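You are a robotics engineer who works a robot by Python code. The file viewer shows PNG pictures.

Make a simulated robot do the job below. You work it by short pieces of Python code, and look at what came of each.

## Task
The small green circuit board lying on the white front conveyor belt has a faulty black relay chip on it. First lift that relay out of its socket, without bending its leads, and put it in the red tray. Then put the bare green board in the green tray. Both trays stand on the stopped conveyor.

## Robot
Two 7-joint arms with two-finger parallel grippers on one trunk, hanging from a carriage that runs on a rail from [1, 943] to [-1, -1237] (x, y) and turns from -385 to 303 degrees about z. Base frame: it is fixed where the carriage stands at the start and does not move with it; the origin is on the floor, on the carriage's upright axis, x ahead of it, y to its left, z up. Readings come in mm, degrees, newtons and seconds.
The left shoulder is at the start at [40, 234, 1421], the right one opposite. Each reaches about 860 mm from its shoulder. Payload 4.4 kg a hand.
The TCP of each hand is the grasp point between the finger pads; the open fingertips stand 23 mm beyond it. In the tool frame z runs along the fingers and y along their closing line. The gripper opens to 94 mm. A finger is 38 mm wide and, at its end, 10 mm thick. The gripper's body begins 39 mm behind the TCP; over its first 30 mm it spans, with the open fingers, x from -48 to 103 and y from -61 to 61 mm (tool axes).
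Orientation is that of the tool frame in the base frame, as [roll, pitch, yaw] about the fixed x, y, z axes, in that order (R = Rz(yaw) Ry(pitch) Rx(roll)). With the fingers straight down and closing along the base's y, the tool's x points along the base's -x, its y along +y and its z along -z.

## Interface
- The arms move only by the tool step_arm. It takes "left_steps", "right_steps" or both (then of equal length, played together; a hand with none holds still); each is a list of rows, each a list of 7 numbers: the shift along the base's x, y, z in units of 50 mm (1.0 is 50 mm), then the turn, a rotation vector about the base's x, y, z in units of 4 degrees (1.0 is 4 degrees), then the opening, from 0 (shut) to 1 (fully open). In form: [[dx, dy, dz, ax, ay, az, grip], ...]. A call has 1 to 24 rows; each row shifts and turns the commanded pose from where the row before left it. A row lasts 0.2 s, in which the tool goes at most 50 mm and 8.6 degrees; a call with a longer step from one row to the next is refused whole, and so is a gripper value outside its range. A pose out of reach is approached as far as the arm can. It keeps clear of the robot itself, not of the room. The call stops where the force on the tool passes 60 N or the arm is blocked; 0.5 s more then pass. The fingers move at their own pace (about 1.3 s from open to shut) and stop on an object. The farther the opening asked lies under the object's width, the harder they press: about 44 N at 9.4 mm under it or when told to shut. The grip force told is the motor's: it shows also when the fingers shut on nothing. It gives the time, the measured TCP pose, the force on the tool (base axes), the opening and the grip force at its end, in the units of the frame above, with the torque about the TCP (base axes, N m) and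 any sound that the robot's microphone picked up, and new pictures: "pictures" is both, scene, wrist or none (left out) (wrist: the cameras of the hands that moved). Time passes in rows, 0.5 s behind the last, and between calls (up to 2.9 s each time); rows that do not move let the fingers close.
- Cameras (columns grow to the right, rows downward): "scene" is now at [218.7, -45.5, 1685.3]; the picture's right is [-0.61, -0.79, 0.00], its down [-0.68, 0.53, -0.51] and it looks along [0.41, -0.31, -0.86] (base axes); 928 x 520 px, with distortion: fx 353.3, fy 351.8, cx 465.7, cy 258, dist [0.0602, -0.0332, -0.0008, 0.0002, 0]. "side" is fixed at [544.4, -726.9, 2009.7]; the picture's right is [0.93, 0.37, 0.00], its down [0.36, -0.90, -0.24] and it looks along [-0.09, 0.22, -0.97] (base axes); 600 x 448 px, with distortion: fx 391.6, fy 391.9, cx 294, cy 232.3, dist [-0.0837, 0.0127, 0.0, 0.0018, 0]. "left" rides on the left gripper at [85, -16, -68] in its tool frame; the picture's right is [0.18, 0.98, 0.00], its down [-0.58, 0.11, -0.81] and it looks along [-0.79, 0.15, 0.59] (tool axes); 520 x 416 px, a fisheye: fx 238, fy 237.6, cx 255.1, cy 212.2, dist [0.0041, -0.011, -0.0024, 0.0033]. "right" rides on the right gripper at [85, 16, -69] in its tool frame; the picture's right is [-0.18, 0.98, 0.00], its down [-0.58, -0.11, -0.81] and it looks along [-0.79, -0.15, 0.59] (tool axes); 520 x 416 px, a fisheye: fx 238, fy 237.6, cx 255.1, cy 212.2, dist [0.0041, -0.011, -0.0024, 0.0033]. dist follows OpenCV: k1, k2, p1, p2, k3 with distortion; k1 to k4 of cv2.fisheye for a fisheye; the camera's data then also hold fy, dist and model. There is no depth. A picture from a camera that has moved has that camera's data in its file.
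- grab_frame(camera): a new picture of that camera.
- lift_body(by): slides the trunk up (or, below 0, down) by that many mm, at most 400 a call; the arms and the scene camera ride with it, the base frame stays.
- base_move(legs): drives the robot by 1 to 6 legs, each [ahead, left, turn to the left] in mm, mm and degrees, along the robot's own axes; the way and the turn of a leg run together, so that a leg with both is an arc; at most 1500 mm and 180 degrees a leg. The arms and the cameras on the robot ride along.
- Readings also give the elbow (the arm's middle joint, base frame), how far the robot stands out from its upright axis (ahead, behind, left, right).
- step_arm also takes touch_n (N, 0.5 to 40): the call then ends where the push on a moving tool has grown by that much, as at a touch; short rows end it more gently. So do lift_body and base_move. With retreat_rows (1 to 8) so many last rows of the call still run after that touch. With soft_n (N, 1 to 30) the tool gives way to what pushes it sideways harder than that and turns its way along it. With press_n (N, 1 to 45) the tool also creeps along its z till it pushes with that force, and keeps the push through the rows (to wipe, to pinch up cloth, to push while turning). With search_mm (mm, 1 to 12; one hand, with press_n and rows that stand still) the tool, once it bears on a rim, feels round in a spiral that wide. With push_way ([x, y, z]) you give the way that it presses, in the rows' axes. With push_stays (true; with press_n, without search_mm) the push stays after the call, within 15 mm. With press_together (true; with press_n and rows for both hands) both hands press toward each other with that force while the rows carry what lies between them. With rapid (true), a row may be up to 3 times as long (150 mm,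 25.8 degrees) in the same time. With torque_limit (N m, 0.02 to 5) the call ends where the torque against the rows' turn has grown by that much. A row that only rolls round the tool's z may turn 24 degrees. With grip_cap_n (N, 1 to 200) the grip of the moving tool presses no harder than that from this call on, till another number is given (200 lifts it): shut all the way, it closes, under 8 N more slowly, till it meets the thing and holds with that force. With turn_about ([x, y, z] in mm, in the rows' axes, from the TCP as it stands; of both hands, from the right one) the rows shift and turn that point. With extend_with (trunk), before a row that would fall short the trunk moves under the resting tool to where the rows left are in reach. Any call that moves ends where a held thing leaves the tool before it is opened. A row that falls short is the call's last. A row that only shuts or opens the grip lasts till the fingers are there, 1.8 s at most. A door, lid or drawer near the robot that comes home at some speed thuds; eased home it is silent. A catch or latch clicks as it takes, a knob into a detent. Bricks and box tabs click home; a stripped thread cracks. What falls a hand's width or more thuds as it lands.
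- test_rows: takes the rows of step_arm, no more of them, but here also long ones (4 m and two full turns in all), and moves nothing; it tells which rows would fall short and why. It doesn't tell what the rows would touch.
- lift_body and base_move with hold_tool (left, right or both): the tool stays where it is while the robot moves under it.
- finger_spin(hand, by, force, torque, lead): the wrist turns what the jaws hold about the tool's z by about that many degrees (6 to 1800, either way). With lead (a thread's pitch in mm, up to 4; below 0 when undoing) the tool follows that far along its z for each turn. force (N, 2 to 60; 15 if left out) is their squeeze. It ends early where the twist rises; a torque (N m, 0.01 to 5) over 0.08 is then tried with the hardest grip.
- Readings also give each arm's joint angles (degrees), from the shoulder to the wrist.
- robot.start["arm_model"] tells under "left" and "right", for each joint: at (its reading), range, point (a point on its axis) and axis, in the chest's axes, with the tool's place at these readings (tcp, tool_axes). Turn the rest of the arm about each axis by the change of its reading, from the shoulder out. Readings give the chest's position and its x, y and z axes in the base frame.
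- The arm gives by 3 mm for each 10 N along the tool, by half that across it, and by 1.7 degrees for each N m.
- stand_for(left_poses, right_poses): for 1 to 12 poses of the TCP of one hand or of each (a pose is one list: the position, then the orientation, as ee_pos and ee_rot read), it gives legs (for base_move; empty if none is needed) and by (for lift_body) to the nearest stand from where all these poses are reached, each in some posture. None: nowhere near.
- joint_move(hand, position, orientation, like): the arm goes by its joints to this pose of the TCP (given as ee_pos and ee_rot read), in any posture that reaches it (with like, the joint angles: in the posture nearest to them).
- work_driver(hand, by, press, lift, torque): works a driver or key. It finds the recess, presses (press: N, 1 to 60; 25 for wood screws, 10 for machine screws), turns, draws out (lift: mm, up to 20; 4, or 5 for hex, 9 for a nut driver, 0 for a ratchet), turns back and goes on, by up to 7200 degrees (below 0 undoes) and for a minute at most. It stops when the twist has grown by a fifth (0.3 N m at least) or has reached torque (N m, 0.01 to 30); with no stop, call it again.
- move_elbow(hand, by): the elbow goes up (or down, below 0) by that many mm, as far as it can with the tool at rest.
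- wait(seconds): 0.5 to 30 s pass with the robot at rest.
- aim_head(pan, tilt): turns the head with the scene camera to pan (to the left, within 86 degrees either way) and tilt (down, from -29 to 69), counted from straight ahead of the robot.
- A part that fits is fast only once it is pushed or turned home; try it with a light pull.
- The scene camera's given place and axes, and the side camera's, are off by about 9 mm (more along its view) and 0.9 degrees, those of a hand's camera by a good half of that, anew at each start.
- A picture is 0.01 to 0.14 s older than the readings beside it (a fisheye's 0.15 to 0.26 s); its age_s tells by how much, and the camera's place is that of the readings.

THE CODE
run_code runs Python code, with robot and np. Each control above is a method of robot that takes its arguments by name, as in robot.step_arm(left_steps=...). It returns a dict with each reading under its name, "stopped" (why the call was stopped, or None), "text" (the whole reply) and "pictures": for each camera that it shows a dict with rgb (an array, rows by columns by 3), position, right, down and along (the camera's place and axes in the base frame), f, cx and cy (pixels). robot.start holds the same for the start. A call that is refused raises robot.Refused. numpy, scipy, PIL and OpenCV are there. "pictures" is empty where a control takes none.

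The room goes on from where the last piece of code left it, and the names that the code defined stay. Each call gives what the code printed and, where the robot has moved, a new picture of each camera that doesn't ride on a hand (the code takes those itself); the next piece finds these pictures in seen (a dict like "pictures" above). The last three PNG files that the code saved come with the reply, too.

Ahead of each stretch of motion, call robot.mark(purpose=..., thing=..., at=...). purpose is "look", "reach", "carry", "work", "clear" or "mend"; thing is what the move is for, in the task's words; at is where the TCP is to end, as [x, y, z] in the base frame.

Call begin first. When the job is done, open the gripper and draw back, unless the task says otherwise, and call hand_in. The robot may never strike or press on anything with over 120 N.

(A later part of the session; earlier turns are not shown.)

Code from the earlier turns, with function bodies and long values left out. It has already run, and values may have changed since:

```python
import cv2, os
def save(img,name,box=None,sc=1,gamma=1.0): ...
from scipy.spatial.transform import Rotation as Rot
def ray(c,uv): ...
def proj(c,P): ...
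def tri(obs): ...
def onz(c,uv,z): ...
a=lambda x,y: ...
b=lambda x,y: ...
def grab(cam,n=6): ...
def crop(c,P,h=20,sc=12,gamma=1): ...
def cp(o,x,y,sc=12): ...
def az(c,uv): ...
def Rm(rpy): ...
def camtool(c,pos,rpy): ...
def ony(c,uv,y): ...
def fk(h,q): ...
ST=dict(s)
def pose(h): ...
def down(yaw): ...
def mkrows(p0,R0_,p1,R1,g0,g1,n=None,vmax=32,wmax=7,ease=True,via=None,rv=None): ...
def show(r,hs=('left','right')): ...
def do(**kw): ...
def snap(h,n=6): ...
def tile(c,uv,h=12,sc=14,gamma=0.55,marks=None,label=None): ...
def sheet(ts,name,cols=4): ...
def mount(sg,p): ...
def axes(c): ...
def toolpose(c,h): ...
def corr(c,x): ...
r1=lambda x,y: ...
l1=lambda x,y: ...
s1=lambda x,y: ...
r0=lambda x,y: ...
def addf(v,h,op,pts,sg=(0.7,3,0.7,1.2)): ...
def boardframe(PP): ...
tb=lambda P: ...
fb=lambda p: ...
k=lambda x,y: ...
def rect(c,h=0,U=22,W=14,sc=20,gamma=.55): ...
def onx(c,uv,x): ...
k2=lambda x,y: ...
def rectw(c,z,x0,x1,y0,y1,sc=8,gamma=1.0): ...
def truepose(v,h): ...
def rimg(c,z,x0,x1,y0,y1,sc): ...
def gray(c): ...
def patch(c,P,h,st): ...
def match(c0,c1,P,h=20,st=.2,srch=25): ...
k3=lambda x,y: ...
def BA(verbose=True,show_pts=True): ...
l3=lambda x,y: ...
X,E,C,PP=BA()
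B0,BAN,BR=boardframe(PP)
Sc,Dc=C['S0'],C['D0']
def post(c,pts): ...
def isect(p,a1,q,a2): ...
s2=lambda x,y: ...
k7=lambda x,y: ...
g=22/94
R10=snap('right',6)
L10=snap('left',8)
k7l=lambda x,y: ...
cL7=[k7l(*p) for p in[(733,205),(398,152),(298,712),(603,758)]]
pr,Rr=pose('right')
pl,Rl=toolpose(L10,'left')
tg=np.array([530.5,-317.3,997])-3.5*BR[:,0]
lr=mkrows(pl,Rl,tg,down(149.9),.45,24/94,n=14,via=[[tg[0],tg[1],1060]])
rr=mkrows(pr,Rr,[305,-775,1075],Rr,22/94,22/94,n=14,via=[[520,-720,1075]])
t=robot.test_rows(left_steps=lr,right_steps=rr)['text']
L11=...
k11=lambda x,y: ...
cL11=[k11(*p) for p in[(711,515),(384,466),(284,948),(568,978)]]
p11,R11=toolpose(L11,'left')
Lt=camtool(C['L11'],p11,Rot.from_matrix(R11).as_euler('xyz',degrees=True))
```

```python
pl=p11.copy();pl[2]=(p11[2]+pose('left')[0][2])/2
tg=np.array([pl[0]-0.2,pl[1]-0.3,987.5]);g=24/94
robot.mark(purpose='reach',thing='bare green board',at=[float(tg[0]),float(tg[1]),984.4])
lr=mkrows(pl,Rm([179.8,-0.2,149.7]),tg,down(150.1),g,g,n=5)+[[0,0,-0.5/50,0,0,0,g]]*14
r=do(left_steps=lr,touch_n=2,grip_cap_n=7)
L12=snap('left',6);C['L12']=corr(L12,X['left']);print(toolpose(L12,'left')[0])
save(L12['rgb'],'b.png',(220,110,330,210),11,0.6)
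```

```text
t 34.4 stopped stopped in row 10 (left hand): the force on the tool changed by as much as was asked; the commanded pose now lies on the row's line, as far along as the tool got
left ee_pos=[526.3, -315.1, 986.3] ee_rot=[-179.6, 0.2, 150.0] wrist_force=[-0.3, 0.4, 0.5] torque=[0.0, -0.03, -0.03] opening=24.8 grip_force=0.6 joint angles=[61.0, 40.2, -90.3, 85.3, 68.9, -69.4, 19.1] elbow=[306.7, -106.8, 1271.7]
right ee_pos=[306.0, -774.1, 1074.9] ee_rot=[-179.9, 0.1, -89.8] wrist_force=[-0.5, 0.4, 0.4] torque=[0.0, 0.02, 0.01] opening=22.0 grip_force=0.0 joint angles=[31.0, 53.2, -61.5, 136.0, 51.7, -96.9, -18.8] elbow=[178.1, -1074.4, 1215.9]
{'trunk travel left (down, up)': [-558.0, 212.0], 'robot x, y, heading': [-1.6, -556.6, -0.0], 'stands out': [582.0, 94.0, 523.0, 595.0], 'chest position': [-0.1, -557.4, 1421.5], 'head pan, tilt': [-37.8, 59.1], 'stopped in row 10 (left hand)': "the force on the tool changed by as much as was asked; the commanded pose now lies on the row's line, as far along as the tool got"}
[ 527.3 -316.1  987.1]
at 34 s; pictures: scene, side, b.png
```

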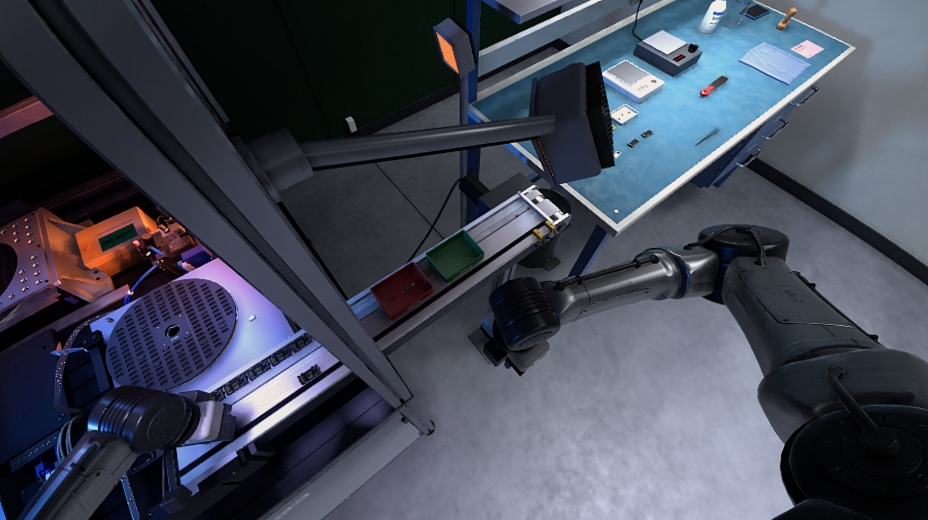

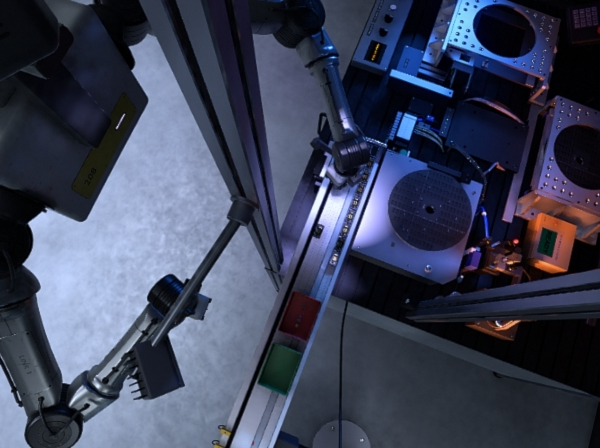

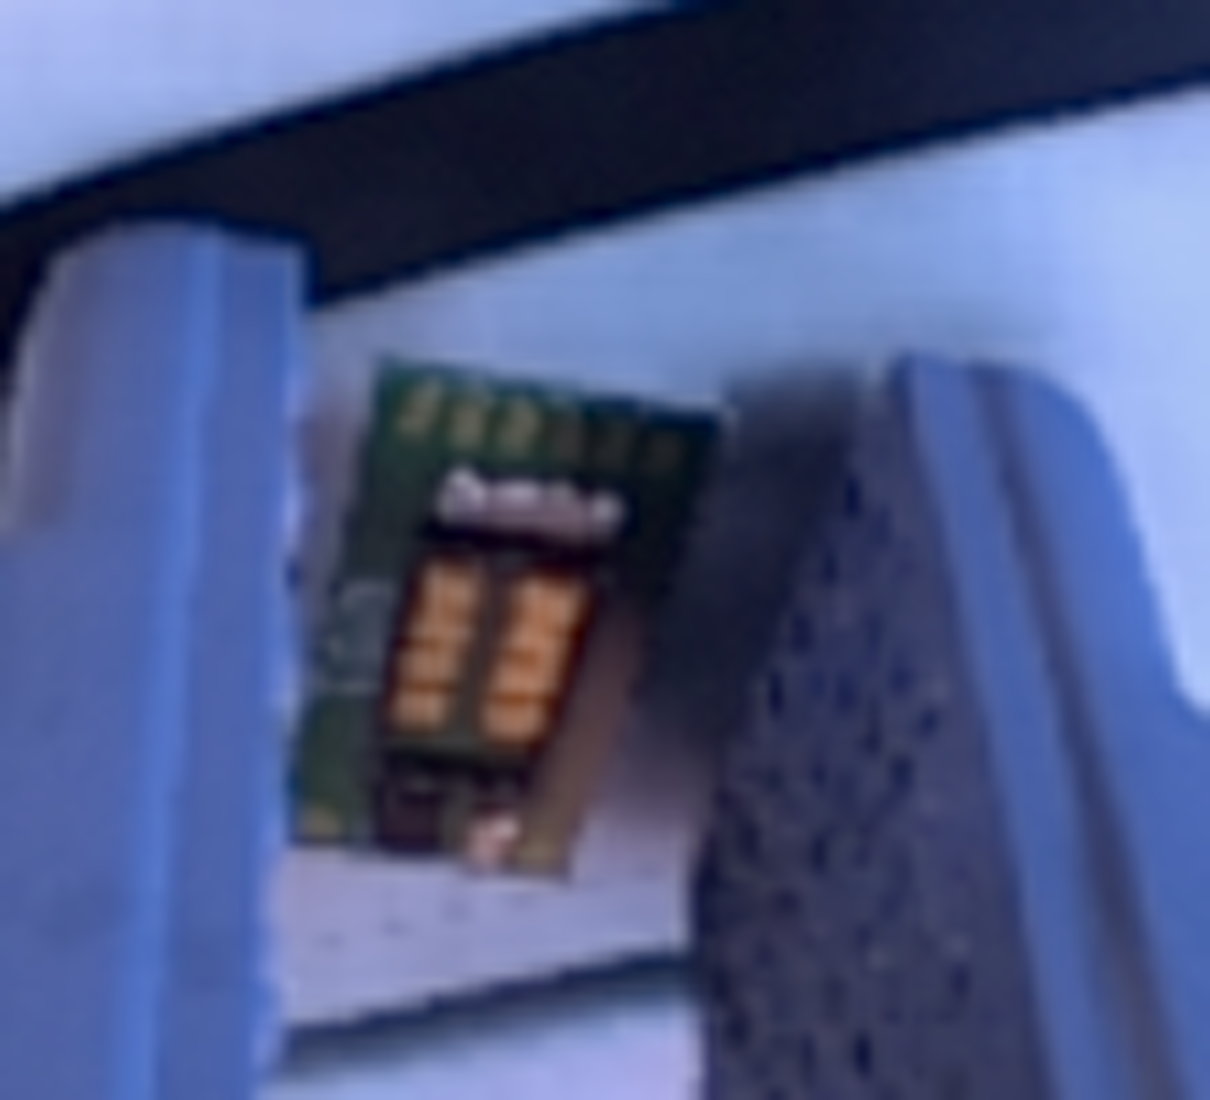

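```python
L12=snap('left',16);C['L12']=corr(L12,X['left'])
save(L12['rgb'],'a.png',(190,110,420,250),6,0.6)
k12=lambda x,y:cp((220,110),x,y,11)
cL12=[k12(*p) for p in[(728,412),(378,355),(278,843),(567,882)]]
p12,R12=toolpose(L12,'left');print(Rot.from_matrix(R12).as_euler('xyz',degrees=True))
for z in(961,962,963,964,965):
    Q=onz(C['L12'],cL12,z);d=Q[2]+Q[3]-Q[0]-Q[1];print(z,Q.mean(0),np.linalg.norm(Q-np.roll(Q,1,0),axis=1),(Q.mean(0)-p12)@R12)
# profile of strip edges along x for several views
def prof(c,ys,z=961):
    xs=np.arange(490,585,.1);o=[]
    for y in ys:
        uv=proj(c,np.c_[xs,np.full(len(xs),y),np.full(len(xs),z)]).astype(np.float32)
        o.append(cv2.remap(gray(c),uv[:,0][None],uv[:,1][None],cv2.INTER_CUBIC)[0])
    return xs,np.mean(o,0)
for v,ys in(('L10',np.arange(-270,-245)),('L11',np.arange(-270,-245)),('L12',np.arange(-270,-245)),('R1',np.arange(-400,-360)),('R2',np.arange(-400,-360)),('R3',np.arange(-400,-360)),('R0',np.arange(-420,-350)),('D0',np.arange(-420,-350))):
    xs,pf=prof(C[v],ys);d=np.gradient(pf)
    f=lambda lo,hi,sg:xs[(xs>lo)&(xs<hi)][np.argmax(sg*d[(xs>lo)&(xs<hi)])]
    e=[f(494,504,-1),f(505,514,1),f(552,561,-1),f(571,583,-1)];c=C[v]['position']
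    print(v,np.round(e,1),'rel',np.round(np.array(e)-e[1],1),'slopes',[round(float((x-c[0])/(c[2]-961)),2) for x in e])
```

```text
[-179.6    0.2  150.2]
961 [ 531.3 -318.8  961. ] [33.2 16.3 33.2 16. ] [-4.7 -0.2 26.1]
962 [ 530.4 -318.5  962. ] [32.9 16.1 32.8 15.8] [-3.8 -0.4 25.1]
963 [ 529.5 -318.2  963. ] [32.5 15.9 32.5 15.6] [-2.9 -0.6 24.1]
964 [ 528.6 -317.9  964. ] [32.2 15.7 32.1 15.5] [-2.  -0.8 23.1]
965 [ 527.7 -317.7  965. ] [31.9 15.6 31.8 15.3] [-1.1 -1.  22.1]
L10 [498.7 509.1 556.6 576.3] rel [-10.4   0.   47.5  67.2] slopes [0.34, 0.38, 0.6, 0.69]
L11 [499.2 509.8 557.4 578.8] rel [-10.6   0.   47.6  69. ] slopes [0.5, 0.6, 1.05, 1.26]
L12 [499.  509.4 556.6 578.4] rel [-10.4   0.   47.2  69. ] slopes [0.55, 0.66, 1.16, 1.39]
R1 [498.3 509.  556.1 575.6] rel [-10.7   0.   47.1  66.6] slopes [0.16, 0.23, 0.53, 0.65]
R2 [498.4 509.  555.9 575.5] rel [-10.6   0.   46.9  66.5] slopes [0.16, 0.26, 0.71, 0.9]
R3 [498.1 508.7 555.4 575.4] rel [-10.6   0.   46.7  66.7] slopes [0.2, 0.32, 0.85, 1.07]
R0 [499.5 507.9 555.3 576.7] rel [-8.4  0.  47.4 68.8] slopes [0.95, 0.98, 1.13, 1.2]
D0 [498.6 508.2 556.  574. ] rel [-9.6  0.  47.8 65.8] slopes [-0.04, -0.04, 0.01, 0.03]
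at 34 s; pictures: a.png
```

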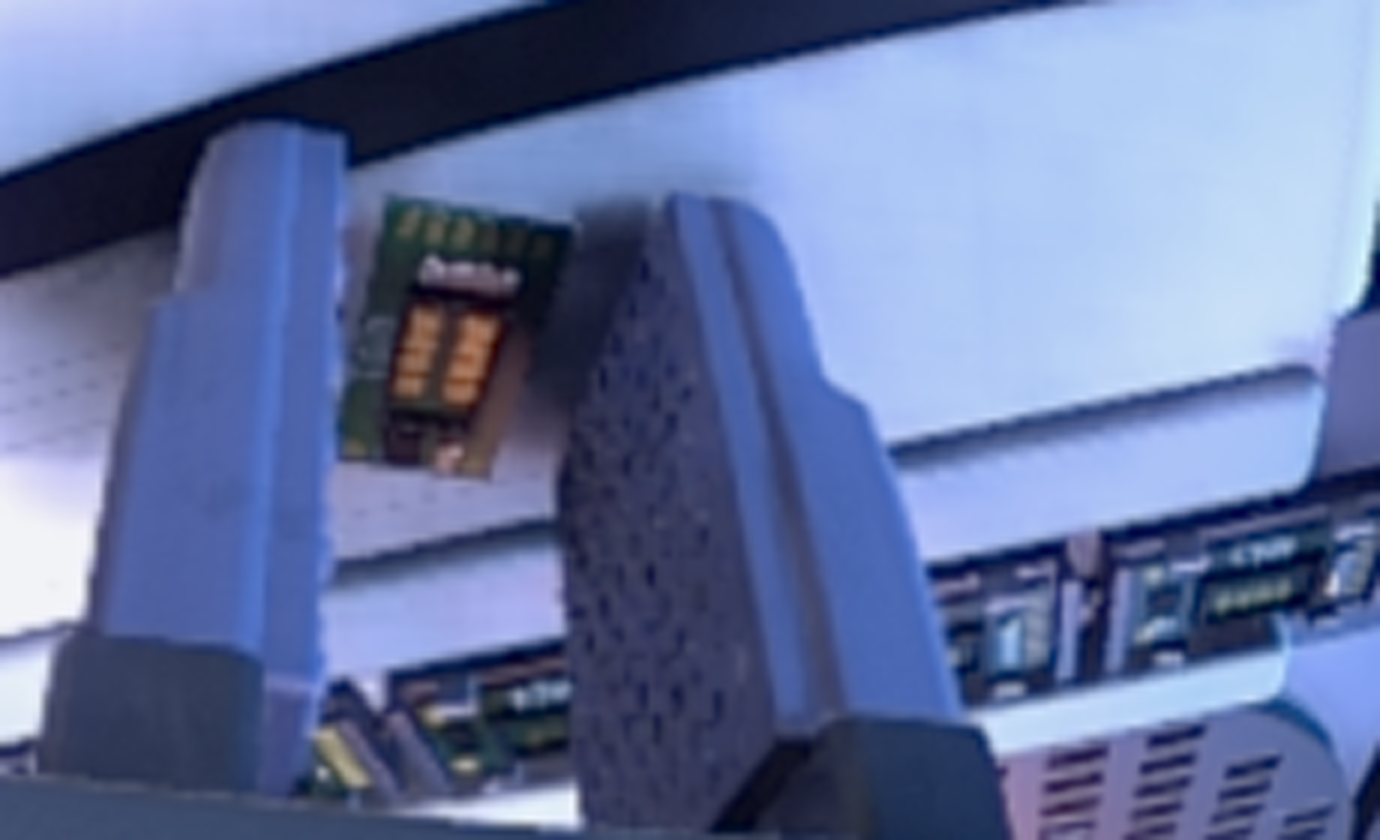

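```python
g=19/94;d=-1.5*BR[:,0]-0.3*BR[:,1]
robot.mark(purpose='reach',thing='bare green board',at=[525.5,-315.2,984.2])
lr=[[float(d[0]/100),float(d[1]/100),0.3/50,0,0,0,g],[float(d[0]/100),float(d[1]/100),0,0,0,0,g],[0,0,-0.1/50,0,0,0,g],[0,0,-0.2/50,0,0,0,g]]+[[0,0,-0.45/50,0,0,0,g]]*12
r=do(left_steps=lr,touch_n=2)
L13=snap('left',8);C['L13']=corr(L13,X['left']);print(toolpose(L13,'left')[0])
save(L13['rgb'],'b.png',(220,110,330,210),11,0.6)
```

```text
t 36.4 stopped stopped in row 6 (left hand): the force on the tool changed by as much as was asked; the commanded pose now lies on the row's line, as far along as the tool got
left ee_pos=[525.7, -314.8, 986.3] ee_rot=[-179.6, 0.2, 150.0] wrist_force=[1.0, -0.8, 0.1] torque=[0.01, -0.01, 0.03] opening=18.0 grip_force=0.1 joint angles=[60.9, 40.3, -90.3, 85.5, 68.8, -69.4, 19.2] elbow=[307.4, -104.2, 1274.3]
right ee_pos=[306.0, -774.1, 1074.9] ee_rot=[-179.9, 0.1, -89.8] wrist_force=[-0.5, 0.3, 0.0] torque=[0.02, -0.03, -0.02] opening=22.0 grip_force=0.1 joint angles=[31.0, 53.2, -61.5, 136.0, 51.7, -96.9, -18.8] elbow=[178.1, -1074.4, 1215.9]
{'trunk travel left (down, up)': [-558.0, 212.0], 'robot x, y, heading': [-1.6, -556.6, -0.0], 'stands out': [581.0, 94.0, 524.0, 595.0], 'chest position': [-0.1, -557.4, 1421.5], 'head pan, tilt': [-37.8, 59.1], 'stopped in row 6 (left hand)': "the force on the tool changed by as much as was asked; the commanded pose now lies on the row's line, as far along as the tool got"}
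[ 526.  -315.2  986.9]
at 36 s; pictures: scene, side, b.png
```

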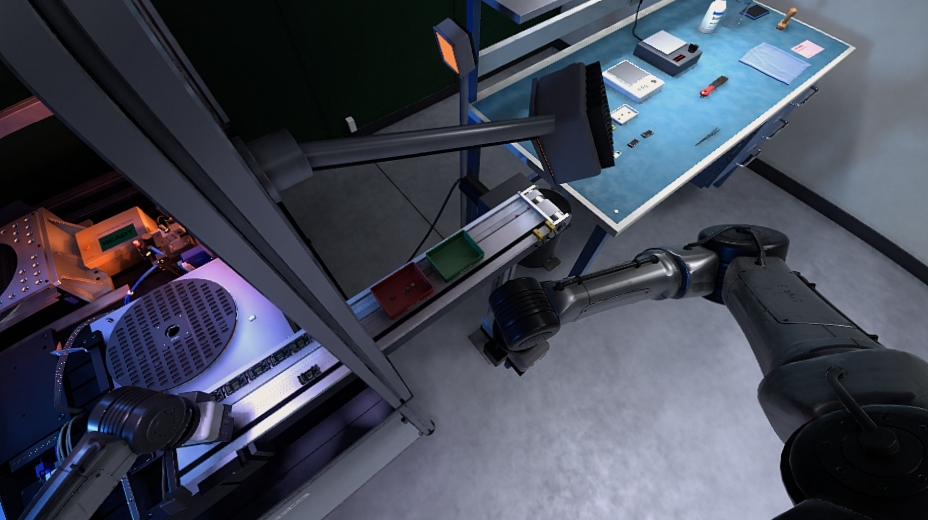

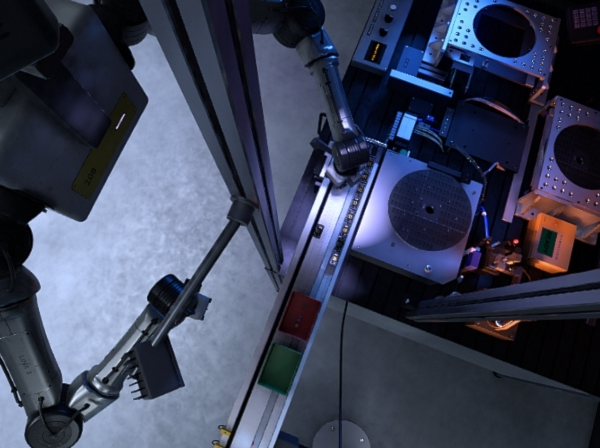

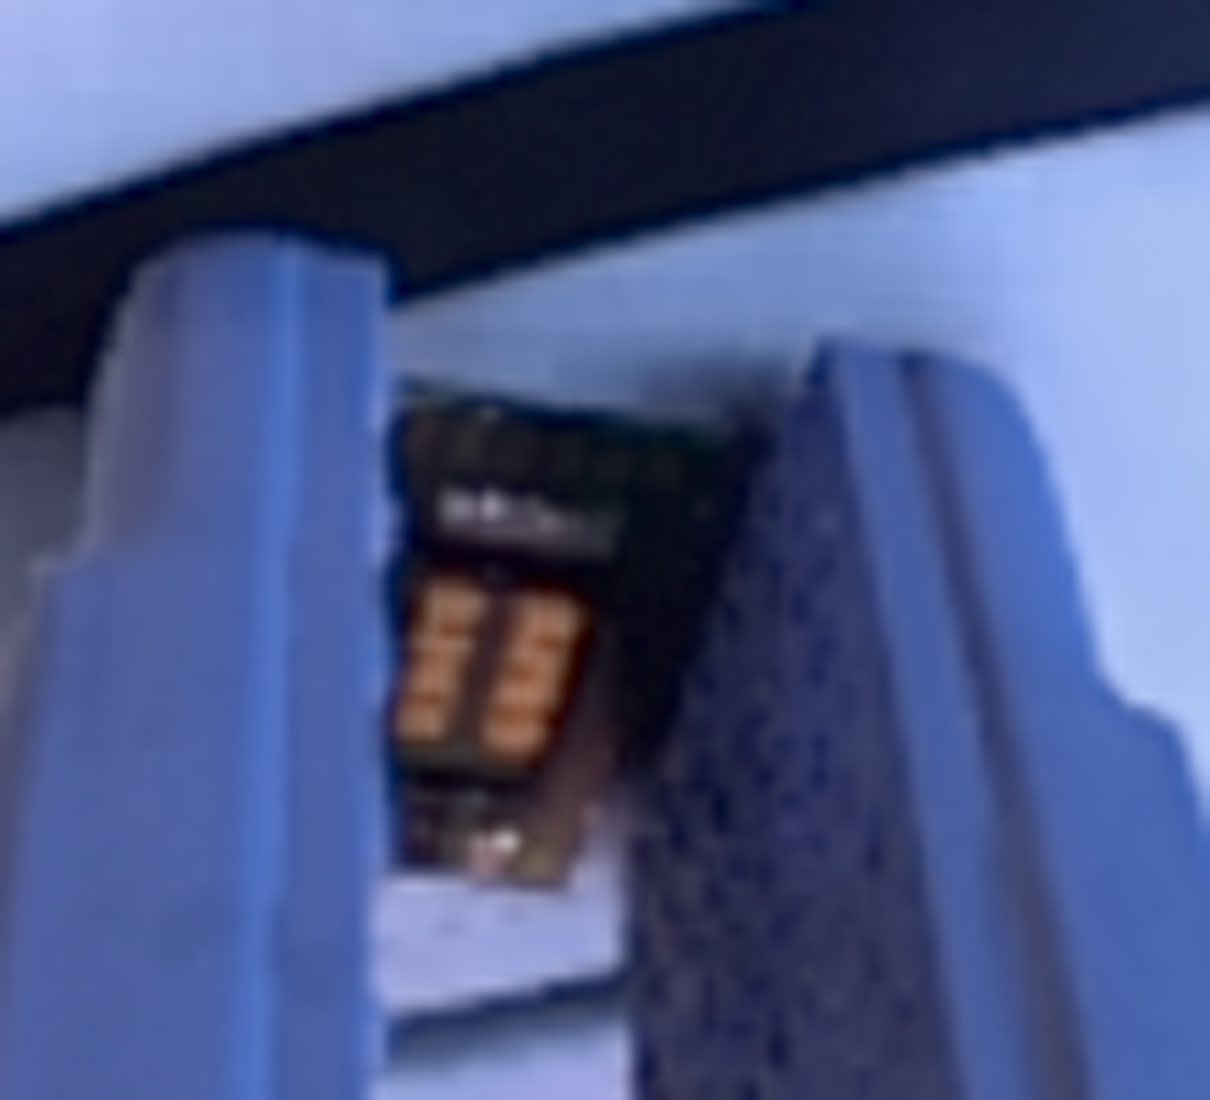

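```python
robot.mark(purpose='reach',thing='bare green board',at=ST['left_ee_pos'])
r=do(left_steps=[[0,0,0,0,0,0,0]]*3,grip_cap_n=7)
L14=snap('left',6)
save(L14['rgb'],'b.png',(220,110,330,210),11,0.6)
```

```text
t 37.7 stopped None
left ee_pos=[525.9, -314.7, 986.7] ee_rot=[-179.6, 0.2, 150.0] wrist_force=[0.0, -0.2, 0.5] torque=[-0.02, 0.0, 0.01] opening=9.4 grip_force=6.0 joint angles=[61.0, 40.4, -90.2, 85.5, 68.8, -69.5, 19.2] elbow=[307.4, -104.2, 1274.3]
right ee_pos=[306.1, -774.1, 1074.9] ee_rot=[-179.9, 0.1, -89.8] wrist_force=[0.3, 0.0, -0.5] torque=[-0.01, -0.03, 0.0] opening=22.0 grip_force=0.1 joint angles=[31.0, 53.2, -61.5, 136.0, 51.7, -96.9, -18.8] elbow=[178.1, -1074.4, 1215.9]
{'trunk travel left (down, up)': [-558.0, 212.0], 'robot x, y, heading': [-1.6, -556.6, -0.0], 'stands out': [581.0, 94.0, 524.0, 595.0], 'chest position': [-0.1, -557.4, 1421.5], 'head pan, tilt': [-37.8, 59.1]}
at 38 s; pictures: scene, side, b.png
```

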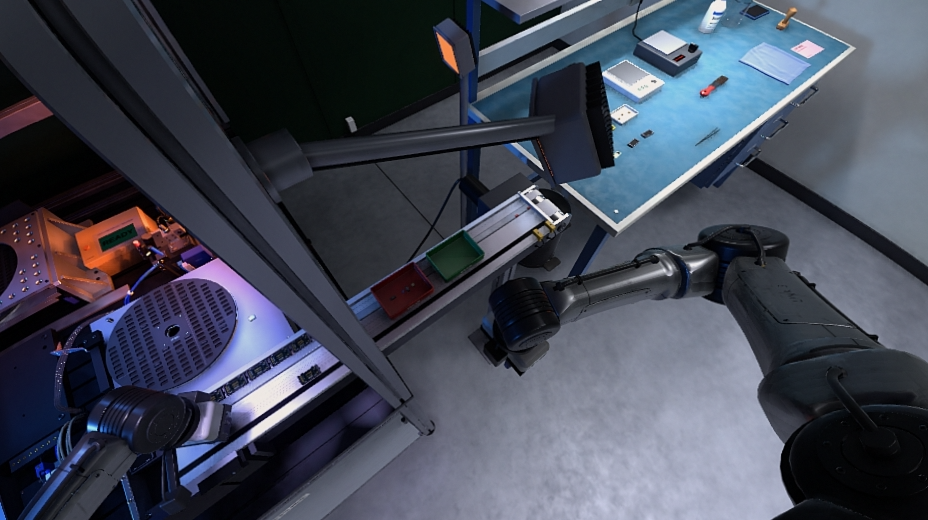

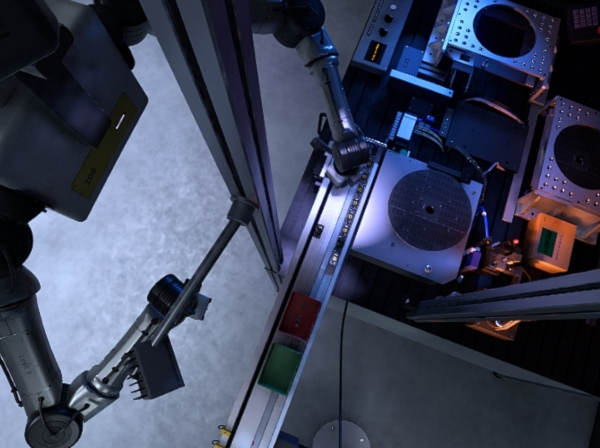

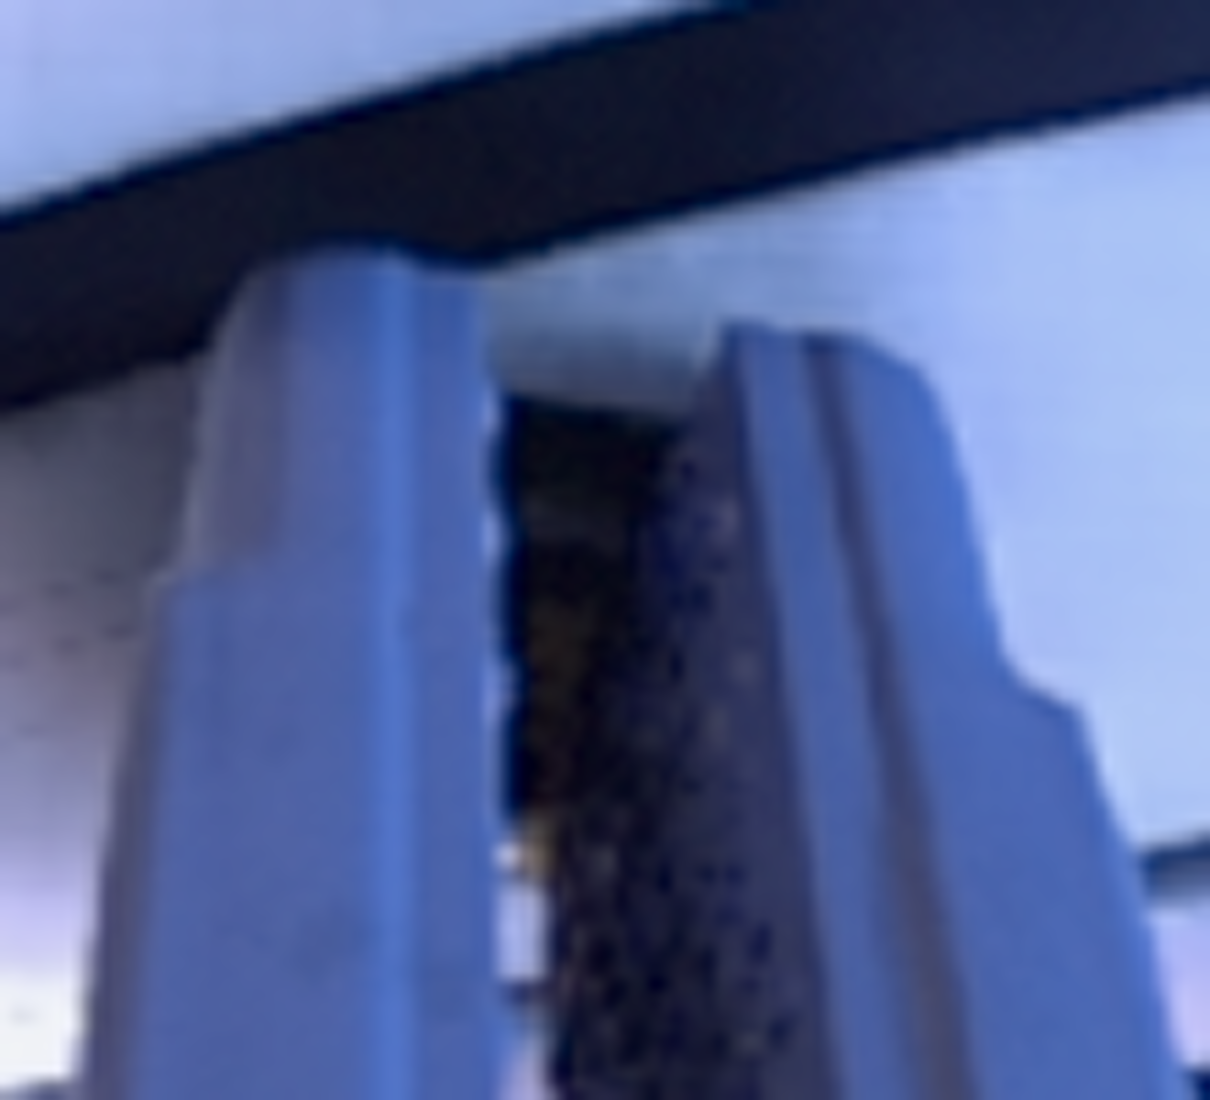

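```python
pl,Rl=pose('left');tg=pl+[0,0,12]
robot.mark(purpose='carry',thing='bare green board to the green tray',at=tg.tolist())
r=do(left_steps=mkrows(pl,Rl,tg,Rl,0,0,n=6))
L15=snap('left',8)
def cr(c,box,sc,g): return cv2.resize((255*(c['rgb'][box[1]:box[3],box[0]:box[2]]/255)**g).astype(np.uint8),None,fx=sc,fy=sc,interpolation=cv2.INTER_CUBIC)
sheet([cr(c,(240,120,310,210),11,.5) for c in(L14,L15)],'b.png',2)
```

```text
t 39.2 stopped None
left ee_pos=[525.9, -315.1, 999.0] ee_rot=[-179.6, 0.2, 150.0] wrist_force=[-0.6, -0.5, -0.1] torque=[-0.01, 0.01, 0.01] opening=9.4 grip_force=6.7 joint angles=[61.8, 41.1, -89.8, 87.2, 69.1, -70.7, 19.8] elbow=[305.8, -101.1, 1279.9]
right ee_pos=[306.1, -774.1, 1074.9] ee_rot=[-179.9, 0.1, -89.8] wrist_force=[-0.3, 0.7, 0.4] torque=[0.0, 0.02, -0.02] opening=22.0 grip_force=0.1 joint angles=[31.0, 53.2, -61.5, 136.0, 51.7, -96.9, -18.8] elbow=[178.1, -1074.4, 1215.9]
{'trunk travel left (down, up)': [-558.0, 212.0], 'robot x, y, heading': [-1.6, -556.6, -0.0], 'stands out': [580.0, 94.0, 528.0, 595.0], 'chest position': [-0.1, -557.4, 1421.5], 'head pan, tilt': [-37.8, 59.1]}
at 39 s; pictures: scene, side, b.png
```

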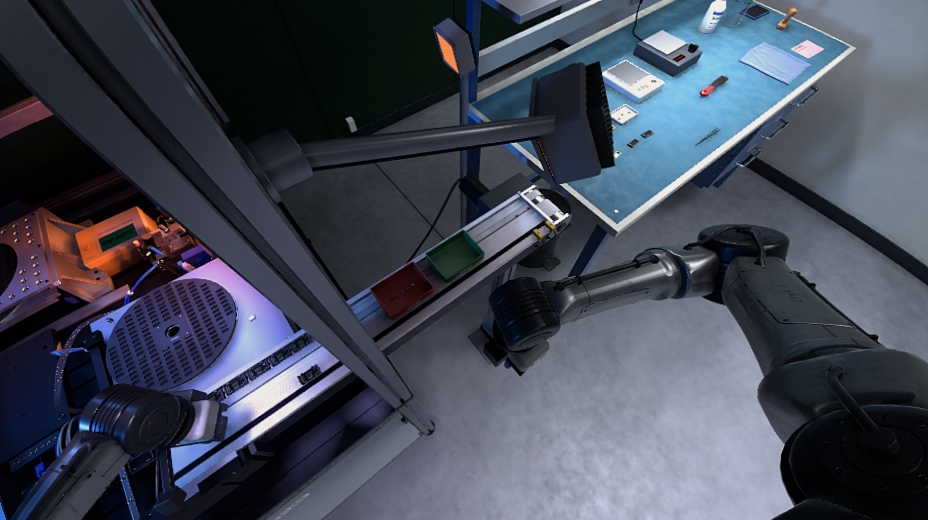

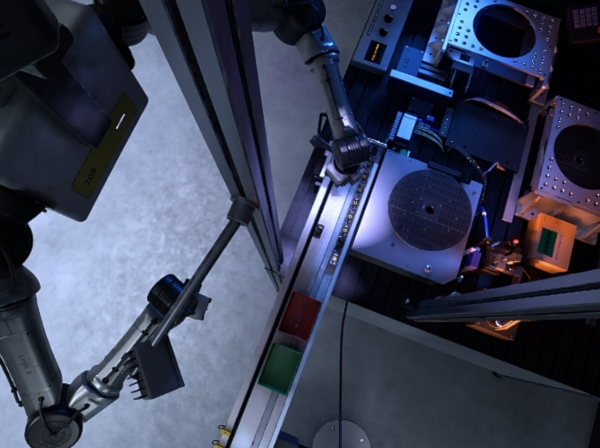

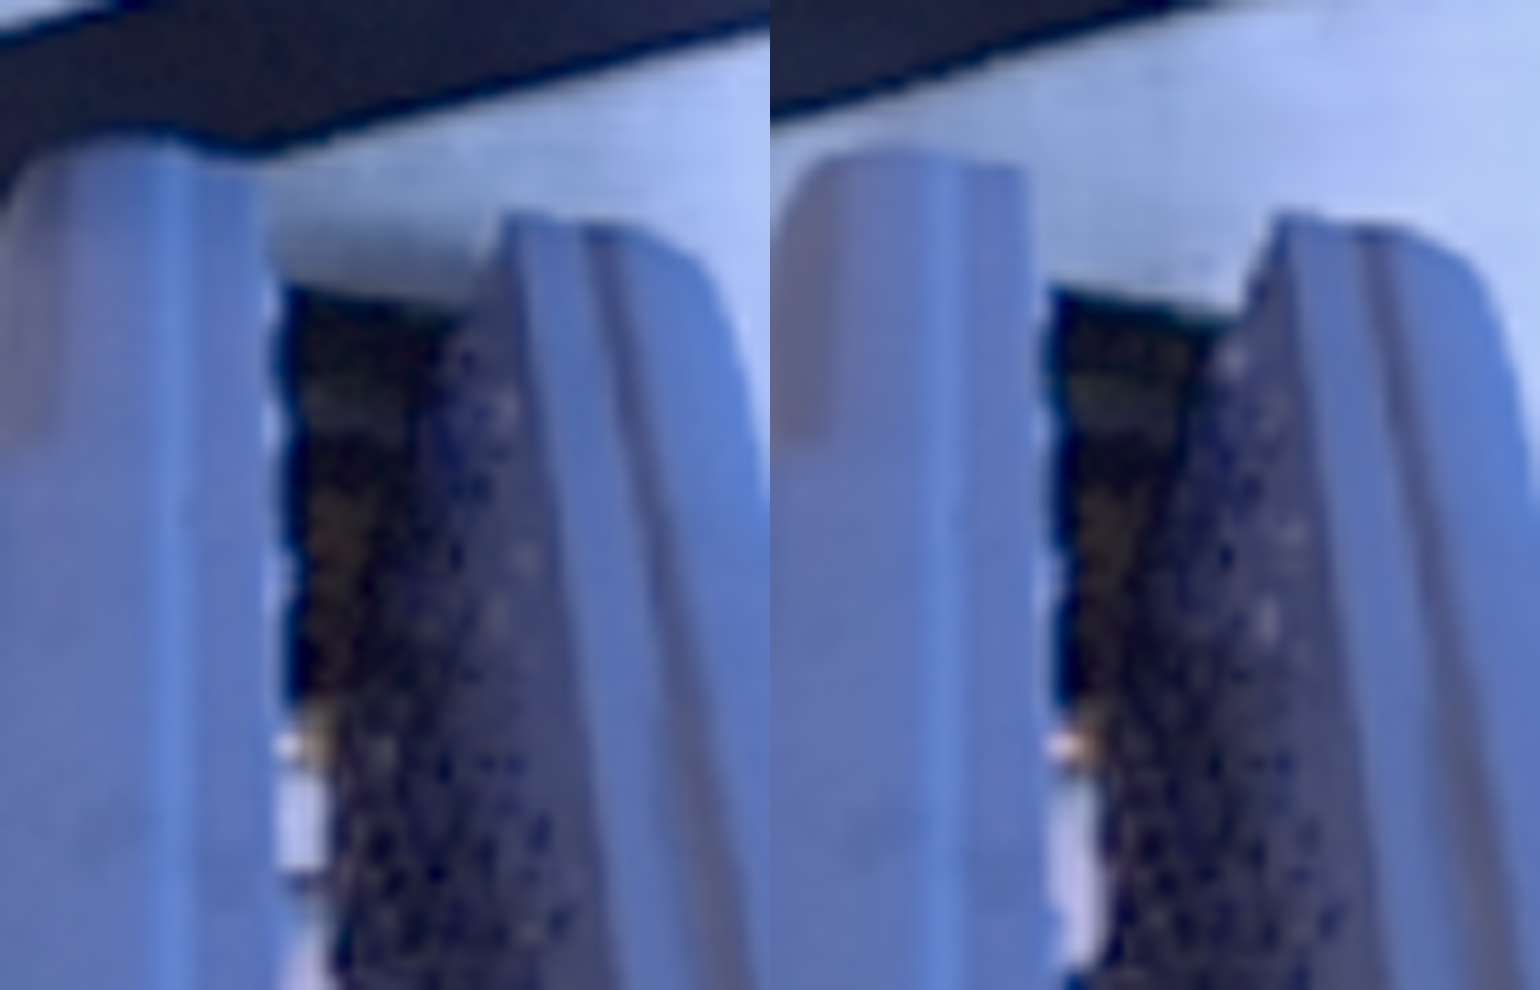

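```python
pl,Rl=pose('left');tg=np.array([312,-300,1055.])
lr=mkrows(pl,Rl,tg,down(150),0,0,n=16,via=[pl+[-15,0,56]])
t=robot.test_rows(left_steps=lr)['text'];print(t)
if 'every row' in t:
    robot.mark(purpose='carry',thing='bare green board to the green tray',at=tg.tolist())
    r=do(left_steps=lr)
    L16=snap('left',4)
    sheet([cr(c,(240,120,310,210),9,.5) for c in(L15,L16)],'b.png',2);save(L16['rgb'],'a.png',None,2,0.6)
```

```text
every row is in reach
t 42.8 stopped None
left ee_pos=[311.3, -298.6, 1054.5] ee_rot=[-179.9, -0.1, 150.1] wrist_force=[-0.3, -1.1, -0.6] torque=[-0.03, -0.02, 0.01] opening=9.4 grip_force=6.1 joint angles=[55.9, 62.8, -93.3, 132.5, 55.2, -76.7, 44.5] elbow=[205.3, -1.9, 1311.2]
right ee_pos=[306.1, -774.1, 1074.9] ee_rot=[-179.9, 0.1, -89.8] wrist_force=[-0.3, -0.2, 0.1] torque=[-0.03, 0.01, 0.04] opening=22.0 grip_force=0.2 joint angles=[31.0, 53.2, -61.5, 135.9, 51.6, -96.8, -18.9] elbow=[174.7, -1077.1, 1219.8]
{'trunk travel left (down, up)': [-558.0, 212.0], 'robot x, y, heading': [-1.6, -556.6, -0.0], 'stands out': [362.0, 94.0, 619.0, 594.0], 'chest position': [-0.9, -558.4, 1422.3], 'head pan, tilt': [-37.8, 59.1]}
at 43 s; pictures: scene, side, b.png, a.png
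```

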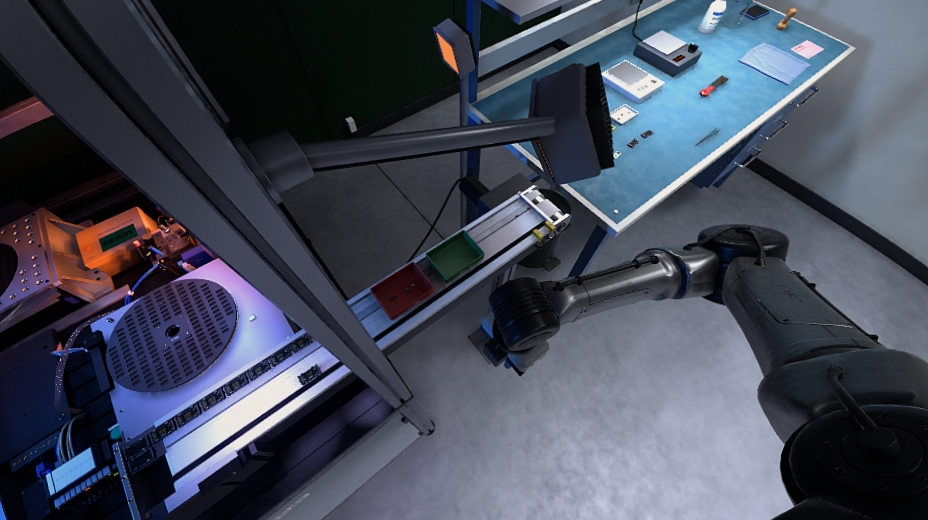

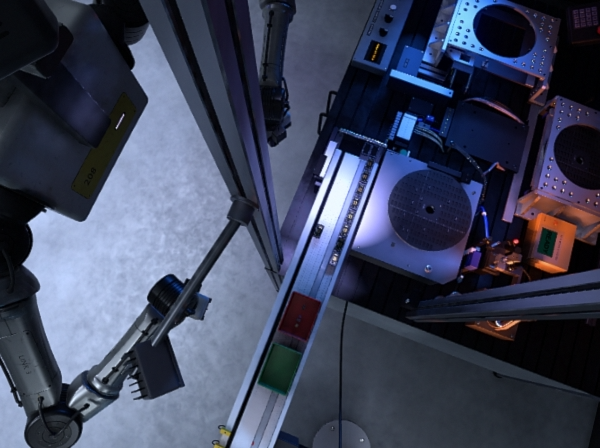

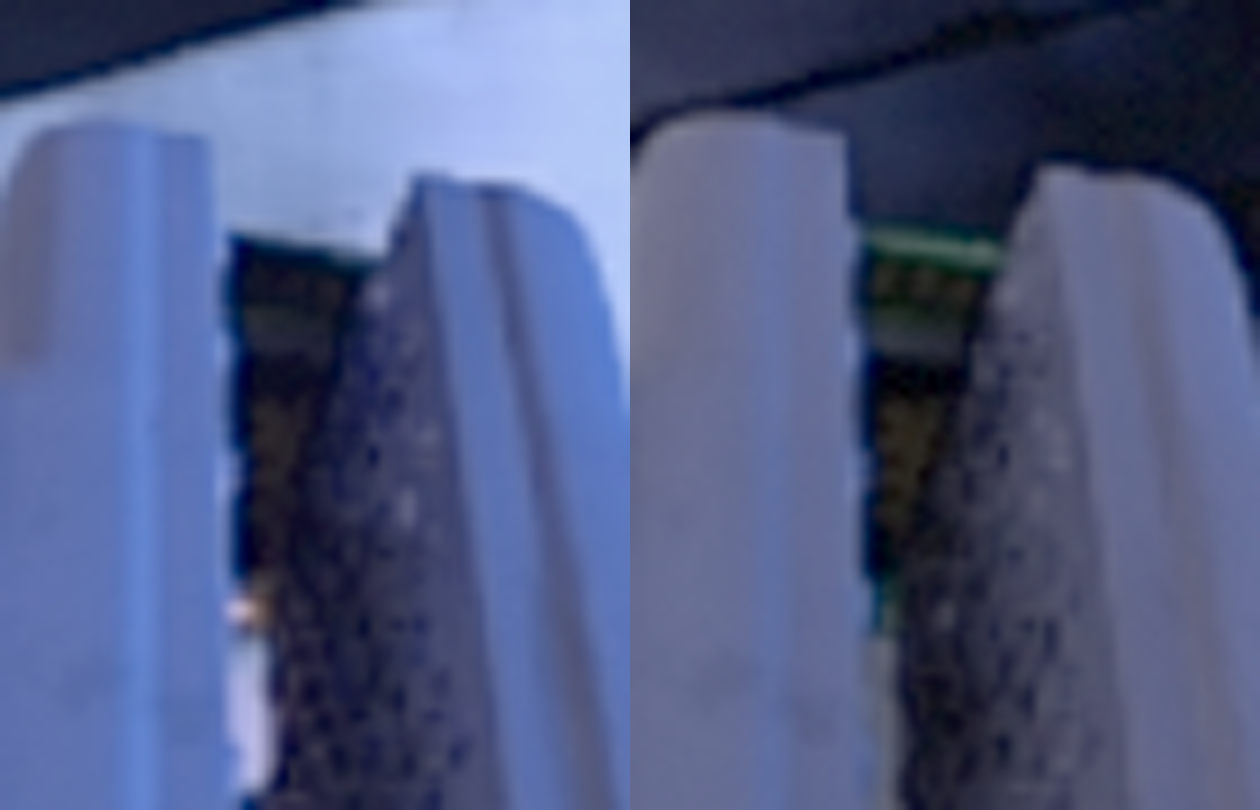

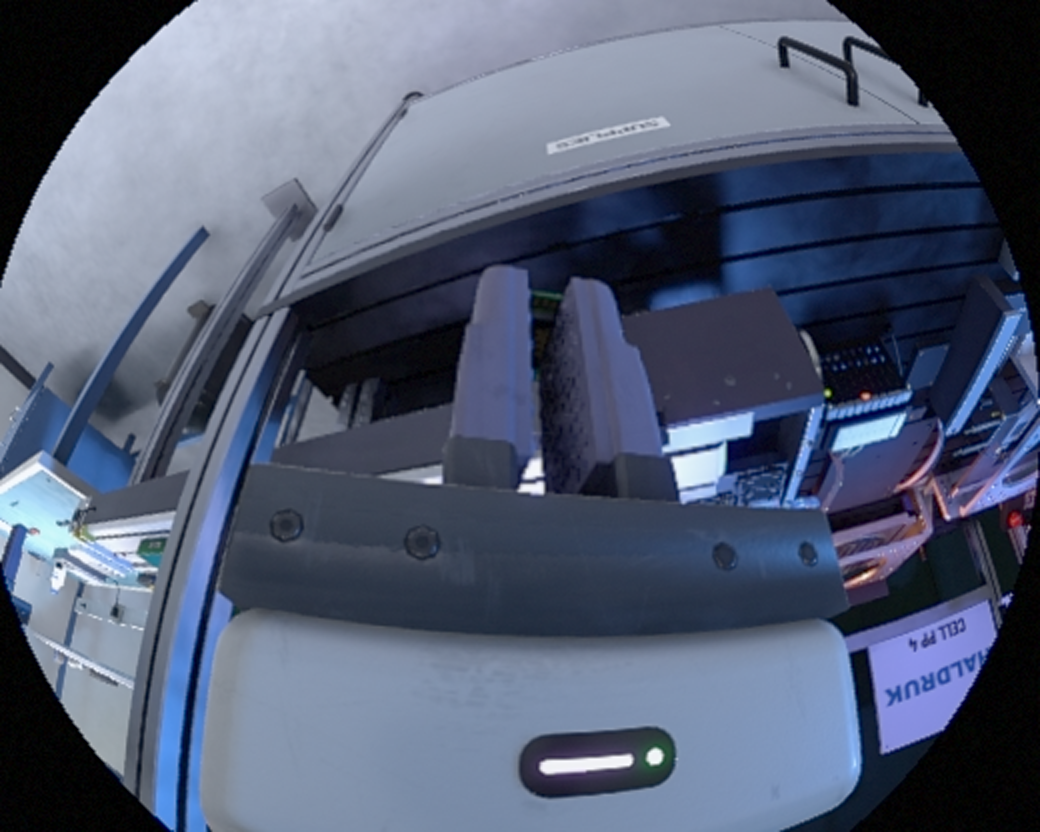

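```python
print('bench corner',tri([(Sc,s2(1452,292)),(C['S7'],s2(1232,464))]))
robot.mark(purpose='carry',thing='bare green board to the green tray',at=[311,-929,1055])
r=robot.base_move(legs=[[0,-630,0]]);ST.update(r);show(r)
L17=snap('left',6);C['L17']=corr(L17,X['left'])
save(L17['rgb'],'a.png',None,2.5,0.6)
```

```text
bench corner (array([  410.5, -1313.9,   825.2]), [np.float64(3.62657303944674), np.float64(3.6265730394470315)])
t 46.6 stopped None
left ee_pos=[311.9, -926.5, 1054.0] ee_rot=[179.7, -0.2, 150.0] wrist_force=[0.3, -0.6, 0.3] torque=[-0.01, 0.0, -0.02] opening=9.4 grip_force=6.6 joint angles=[55.9, 62.6, -93.4, 132.6, 54.8, -77.2, 44.9] elbow=[202.0, -629.3, 1307.7]
right ee_pos=[303.7, -1401.3, 1075.7] ee_rot=[-179.9, 0.1, -89.9] wrist_force=[0.1, 0.2, 0.0] torque=[-0.02, -0.03, 0.0] opening=22.0 grip_force=0.0 joint angles=[31.0, 53.2, -61.6, 135.9, 51.6, -96.8, -18.9] elbow=[179.3, -1702.5, 1218.8]
{'trunk travel left (down, up)': [-559.0, 211.0], 'robot x, y, heading': [-1.1, -1183.1, -0.2], 'stands out': [362.0, 94.0, 619.0, 595.0], 'chest position': [-1.5, -1184.6, 1421.7], 'head pan, tilt': [-37.8, 59.1]}
at 47 s; pictures: scene, side, a.png
```

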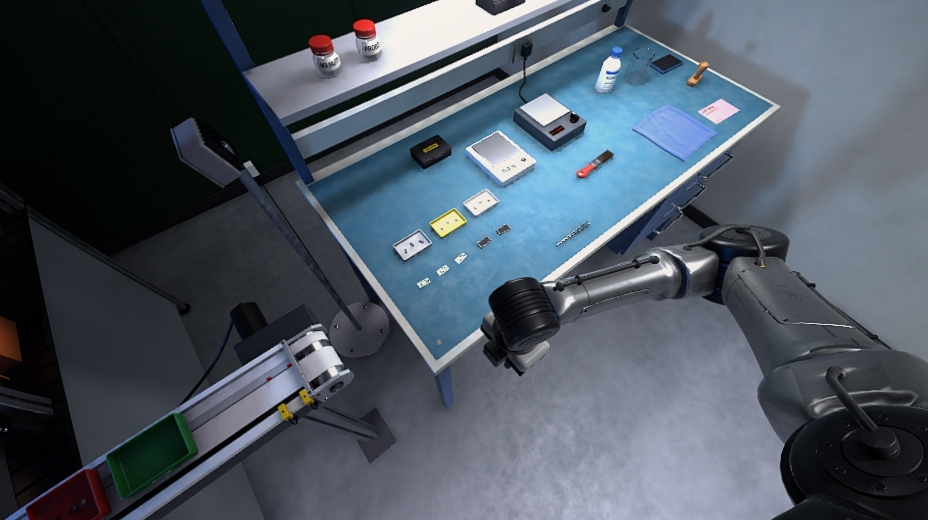

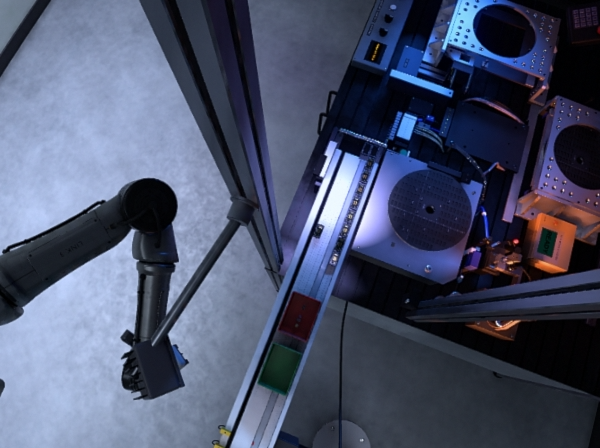

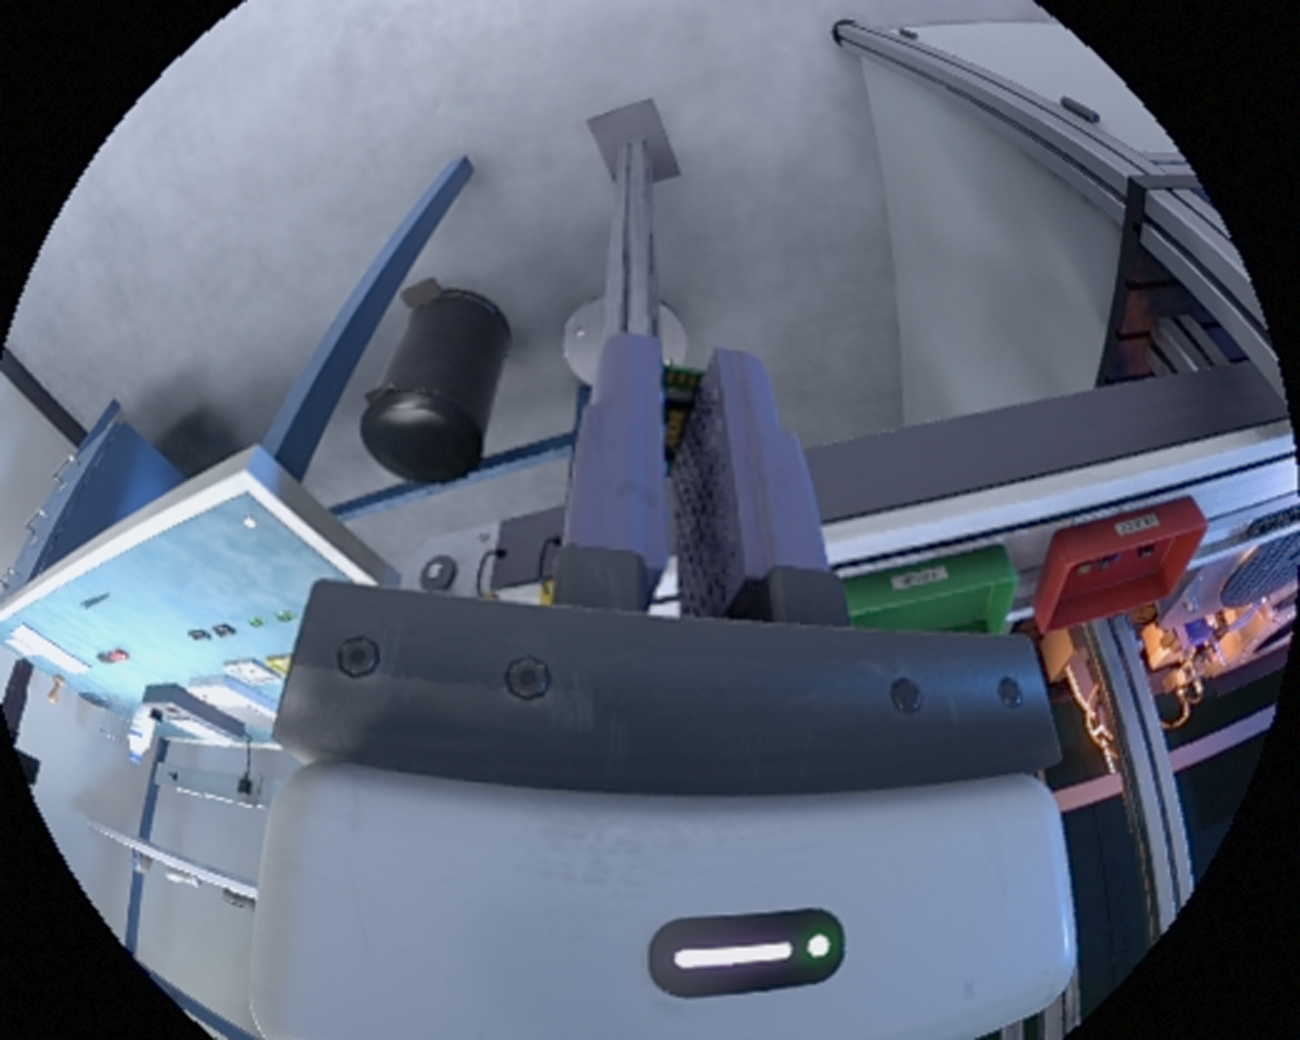

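```python
S17=corr(seen['scene'],X['scene'])
Q=onz(S17,[(105,456),(122,498),(198,452),(177,410)],990);print(Q,Q.mean(0))
print(onz(C['L17'],[r1(1019,578),r1(1040,630),r1(1208,526)],990))
pl,Rl=pose('left');tg=np.array([553,-847,1024.])
lr=mkrows(pl,Rl,tg,down(160),0,0,n=16,via=[[525,-858,1058]])
t=robot.test_rows(left_steps=lr)['text'];print(t)
if 'every row' in t and np.linalg.norm(Q.mean(0)[:2]-tg[:2])<10:
    robot.mark(purpose='carry',thing='bare green board to the green tray',at=tg.tolist())
    r=do(left_steps=lr)
    L18=snap('left',6);C['L18']=corr(L18,X['left']);print(toolpose(L18,'left')[0])
    save(L18['rgb'],'a.png',None,2.5,0.6)
    sheet([rectw(C['L18'],990,500,610,-920,-780,6,.6)],'b.png',1)
```

```text
[[ 591.8 -789.5  990. ]
 [ 513.2 -795.9  990. ]
 [ 505.1 -911.6  990. ]
 [ 592.1 -904.6  990. ]] [ 550.5 -850.4  990. ]
[[ 504.7 -796.9  990. ]
 [ 585.1 -763.5  990. ]
 [ 505.1 -662.8  990. ]]
every row is in reach
t 50.1 stopped None
left ee_pos=[552.0, -847.4, 1023.2] ee_rot=[-179.9, 0.0, 159.9] wrist_force=[0.7, -0.2, 0.1] torque=[0.01, -0.03, 0.05] opening=9.4 grip_force=6.9 joint angles=[62.7, 47.7, -85.7, 81.0, 74.0, -71.5, 15.3] elbow=[285.2, -691.2, 1298.5]
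right ee_pos=[303.8, -1401.4, 1075.7] ee_rot=[-179.9, 0.1, -89.9] wrist_force=[0.2, 0.3, 0.6] torque=[0.0, 0.02, -0.04] opening=22.0 grip_force=0.1 joint angles=[31.0, 53.2, -61.5, 135.9, 51.6, -96.9, -18.9] elbow=[179.3, -1702.5, 1218.8]
{'trunk travel left (down, up)': [-559.0, 211.0], 'robot x, y, heading': [-1.1, -1183.5, -0.2], 'stands out': [607.0, 94.0, 562.0, 594.0], 'chest position': [-1.5, -1184.8, 1421.3], 'head pan, tilt': [-37.8, 59.1]}
[ 552.4 -846.7 1025.4]
at 50 s; pictures: scene, side, a.png, b.png
```

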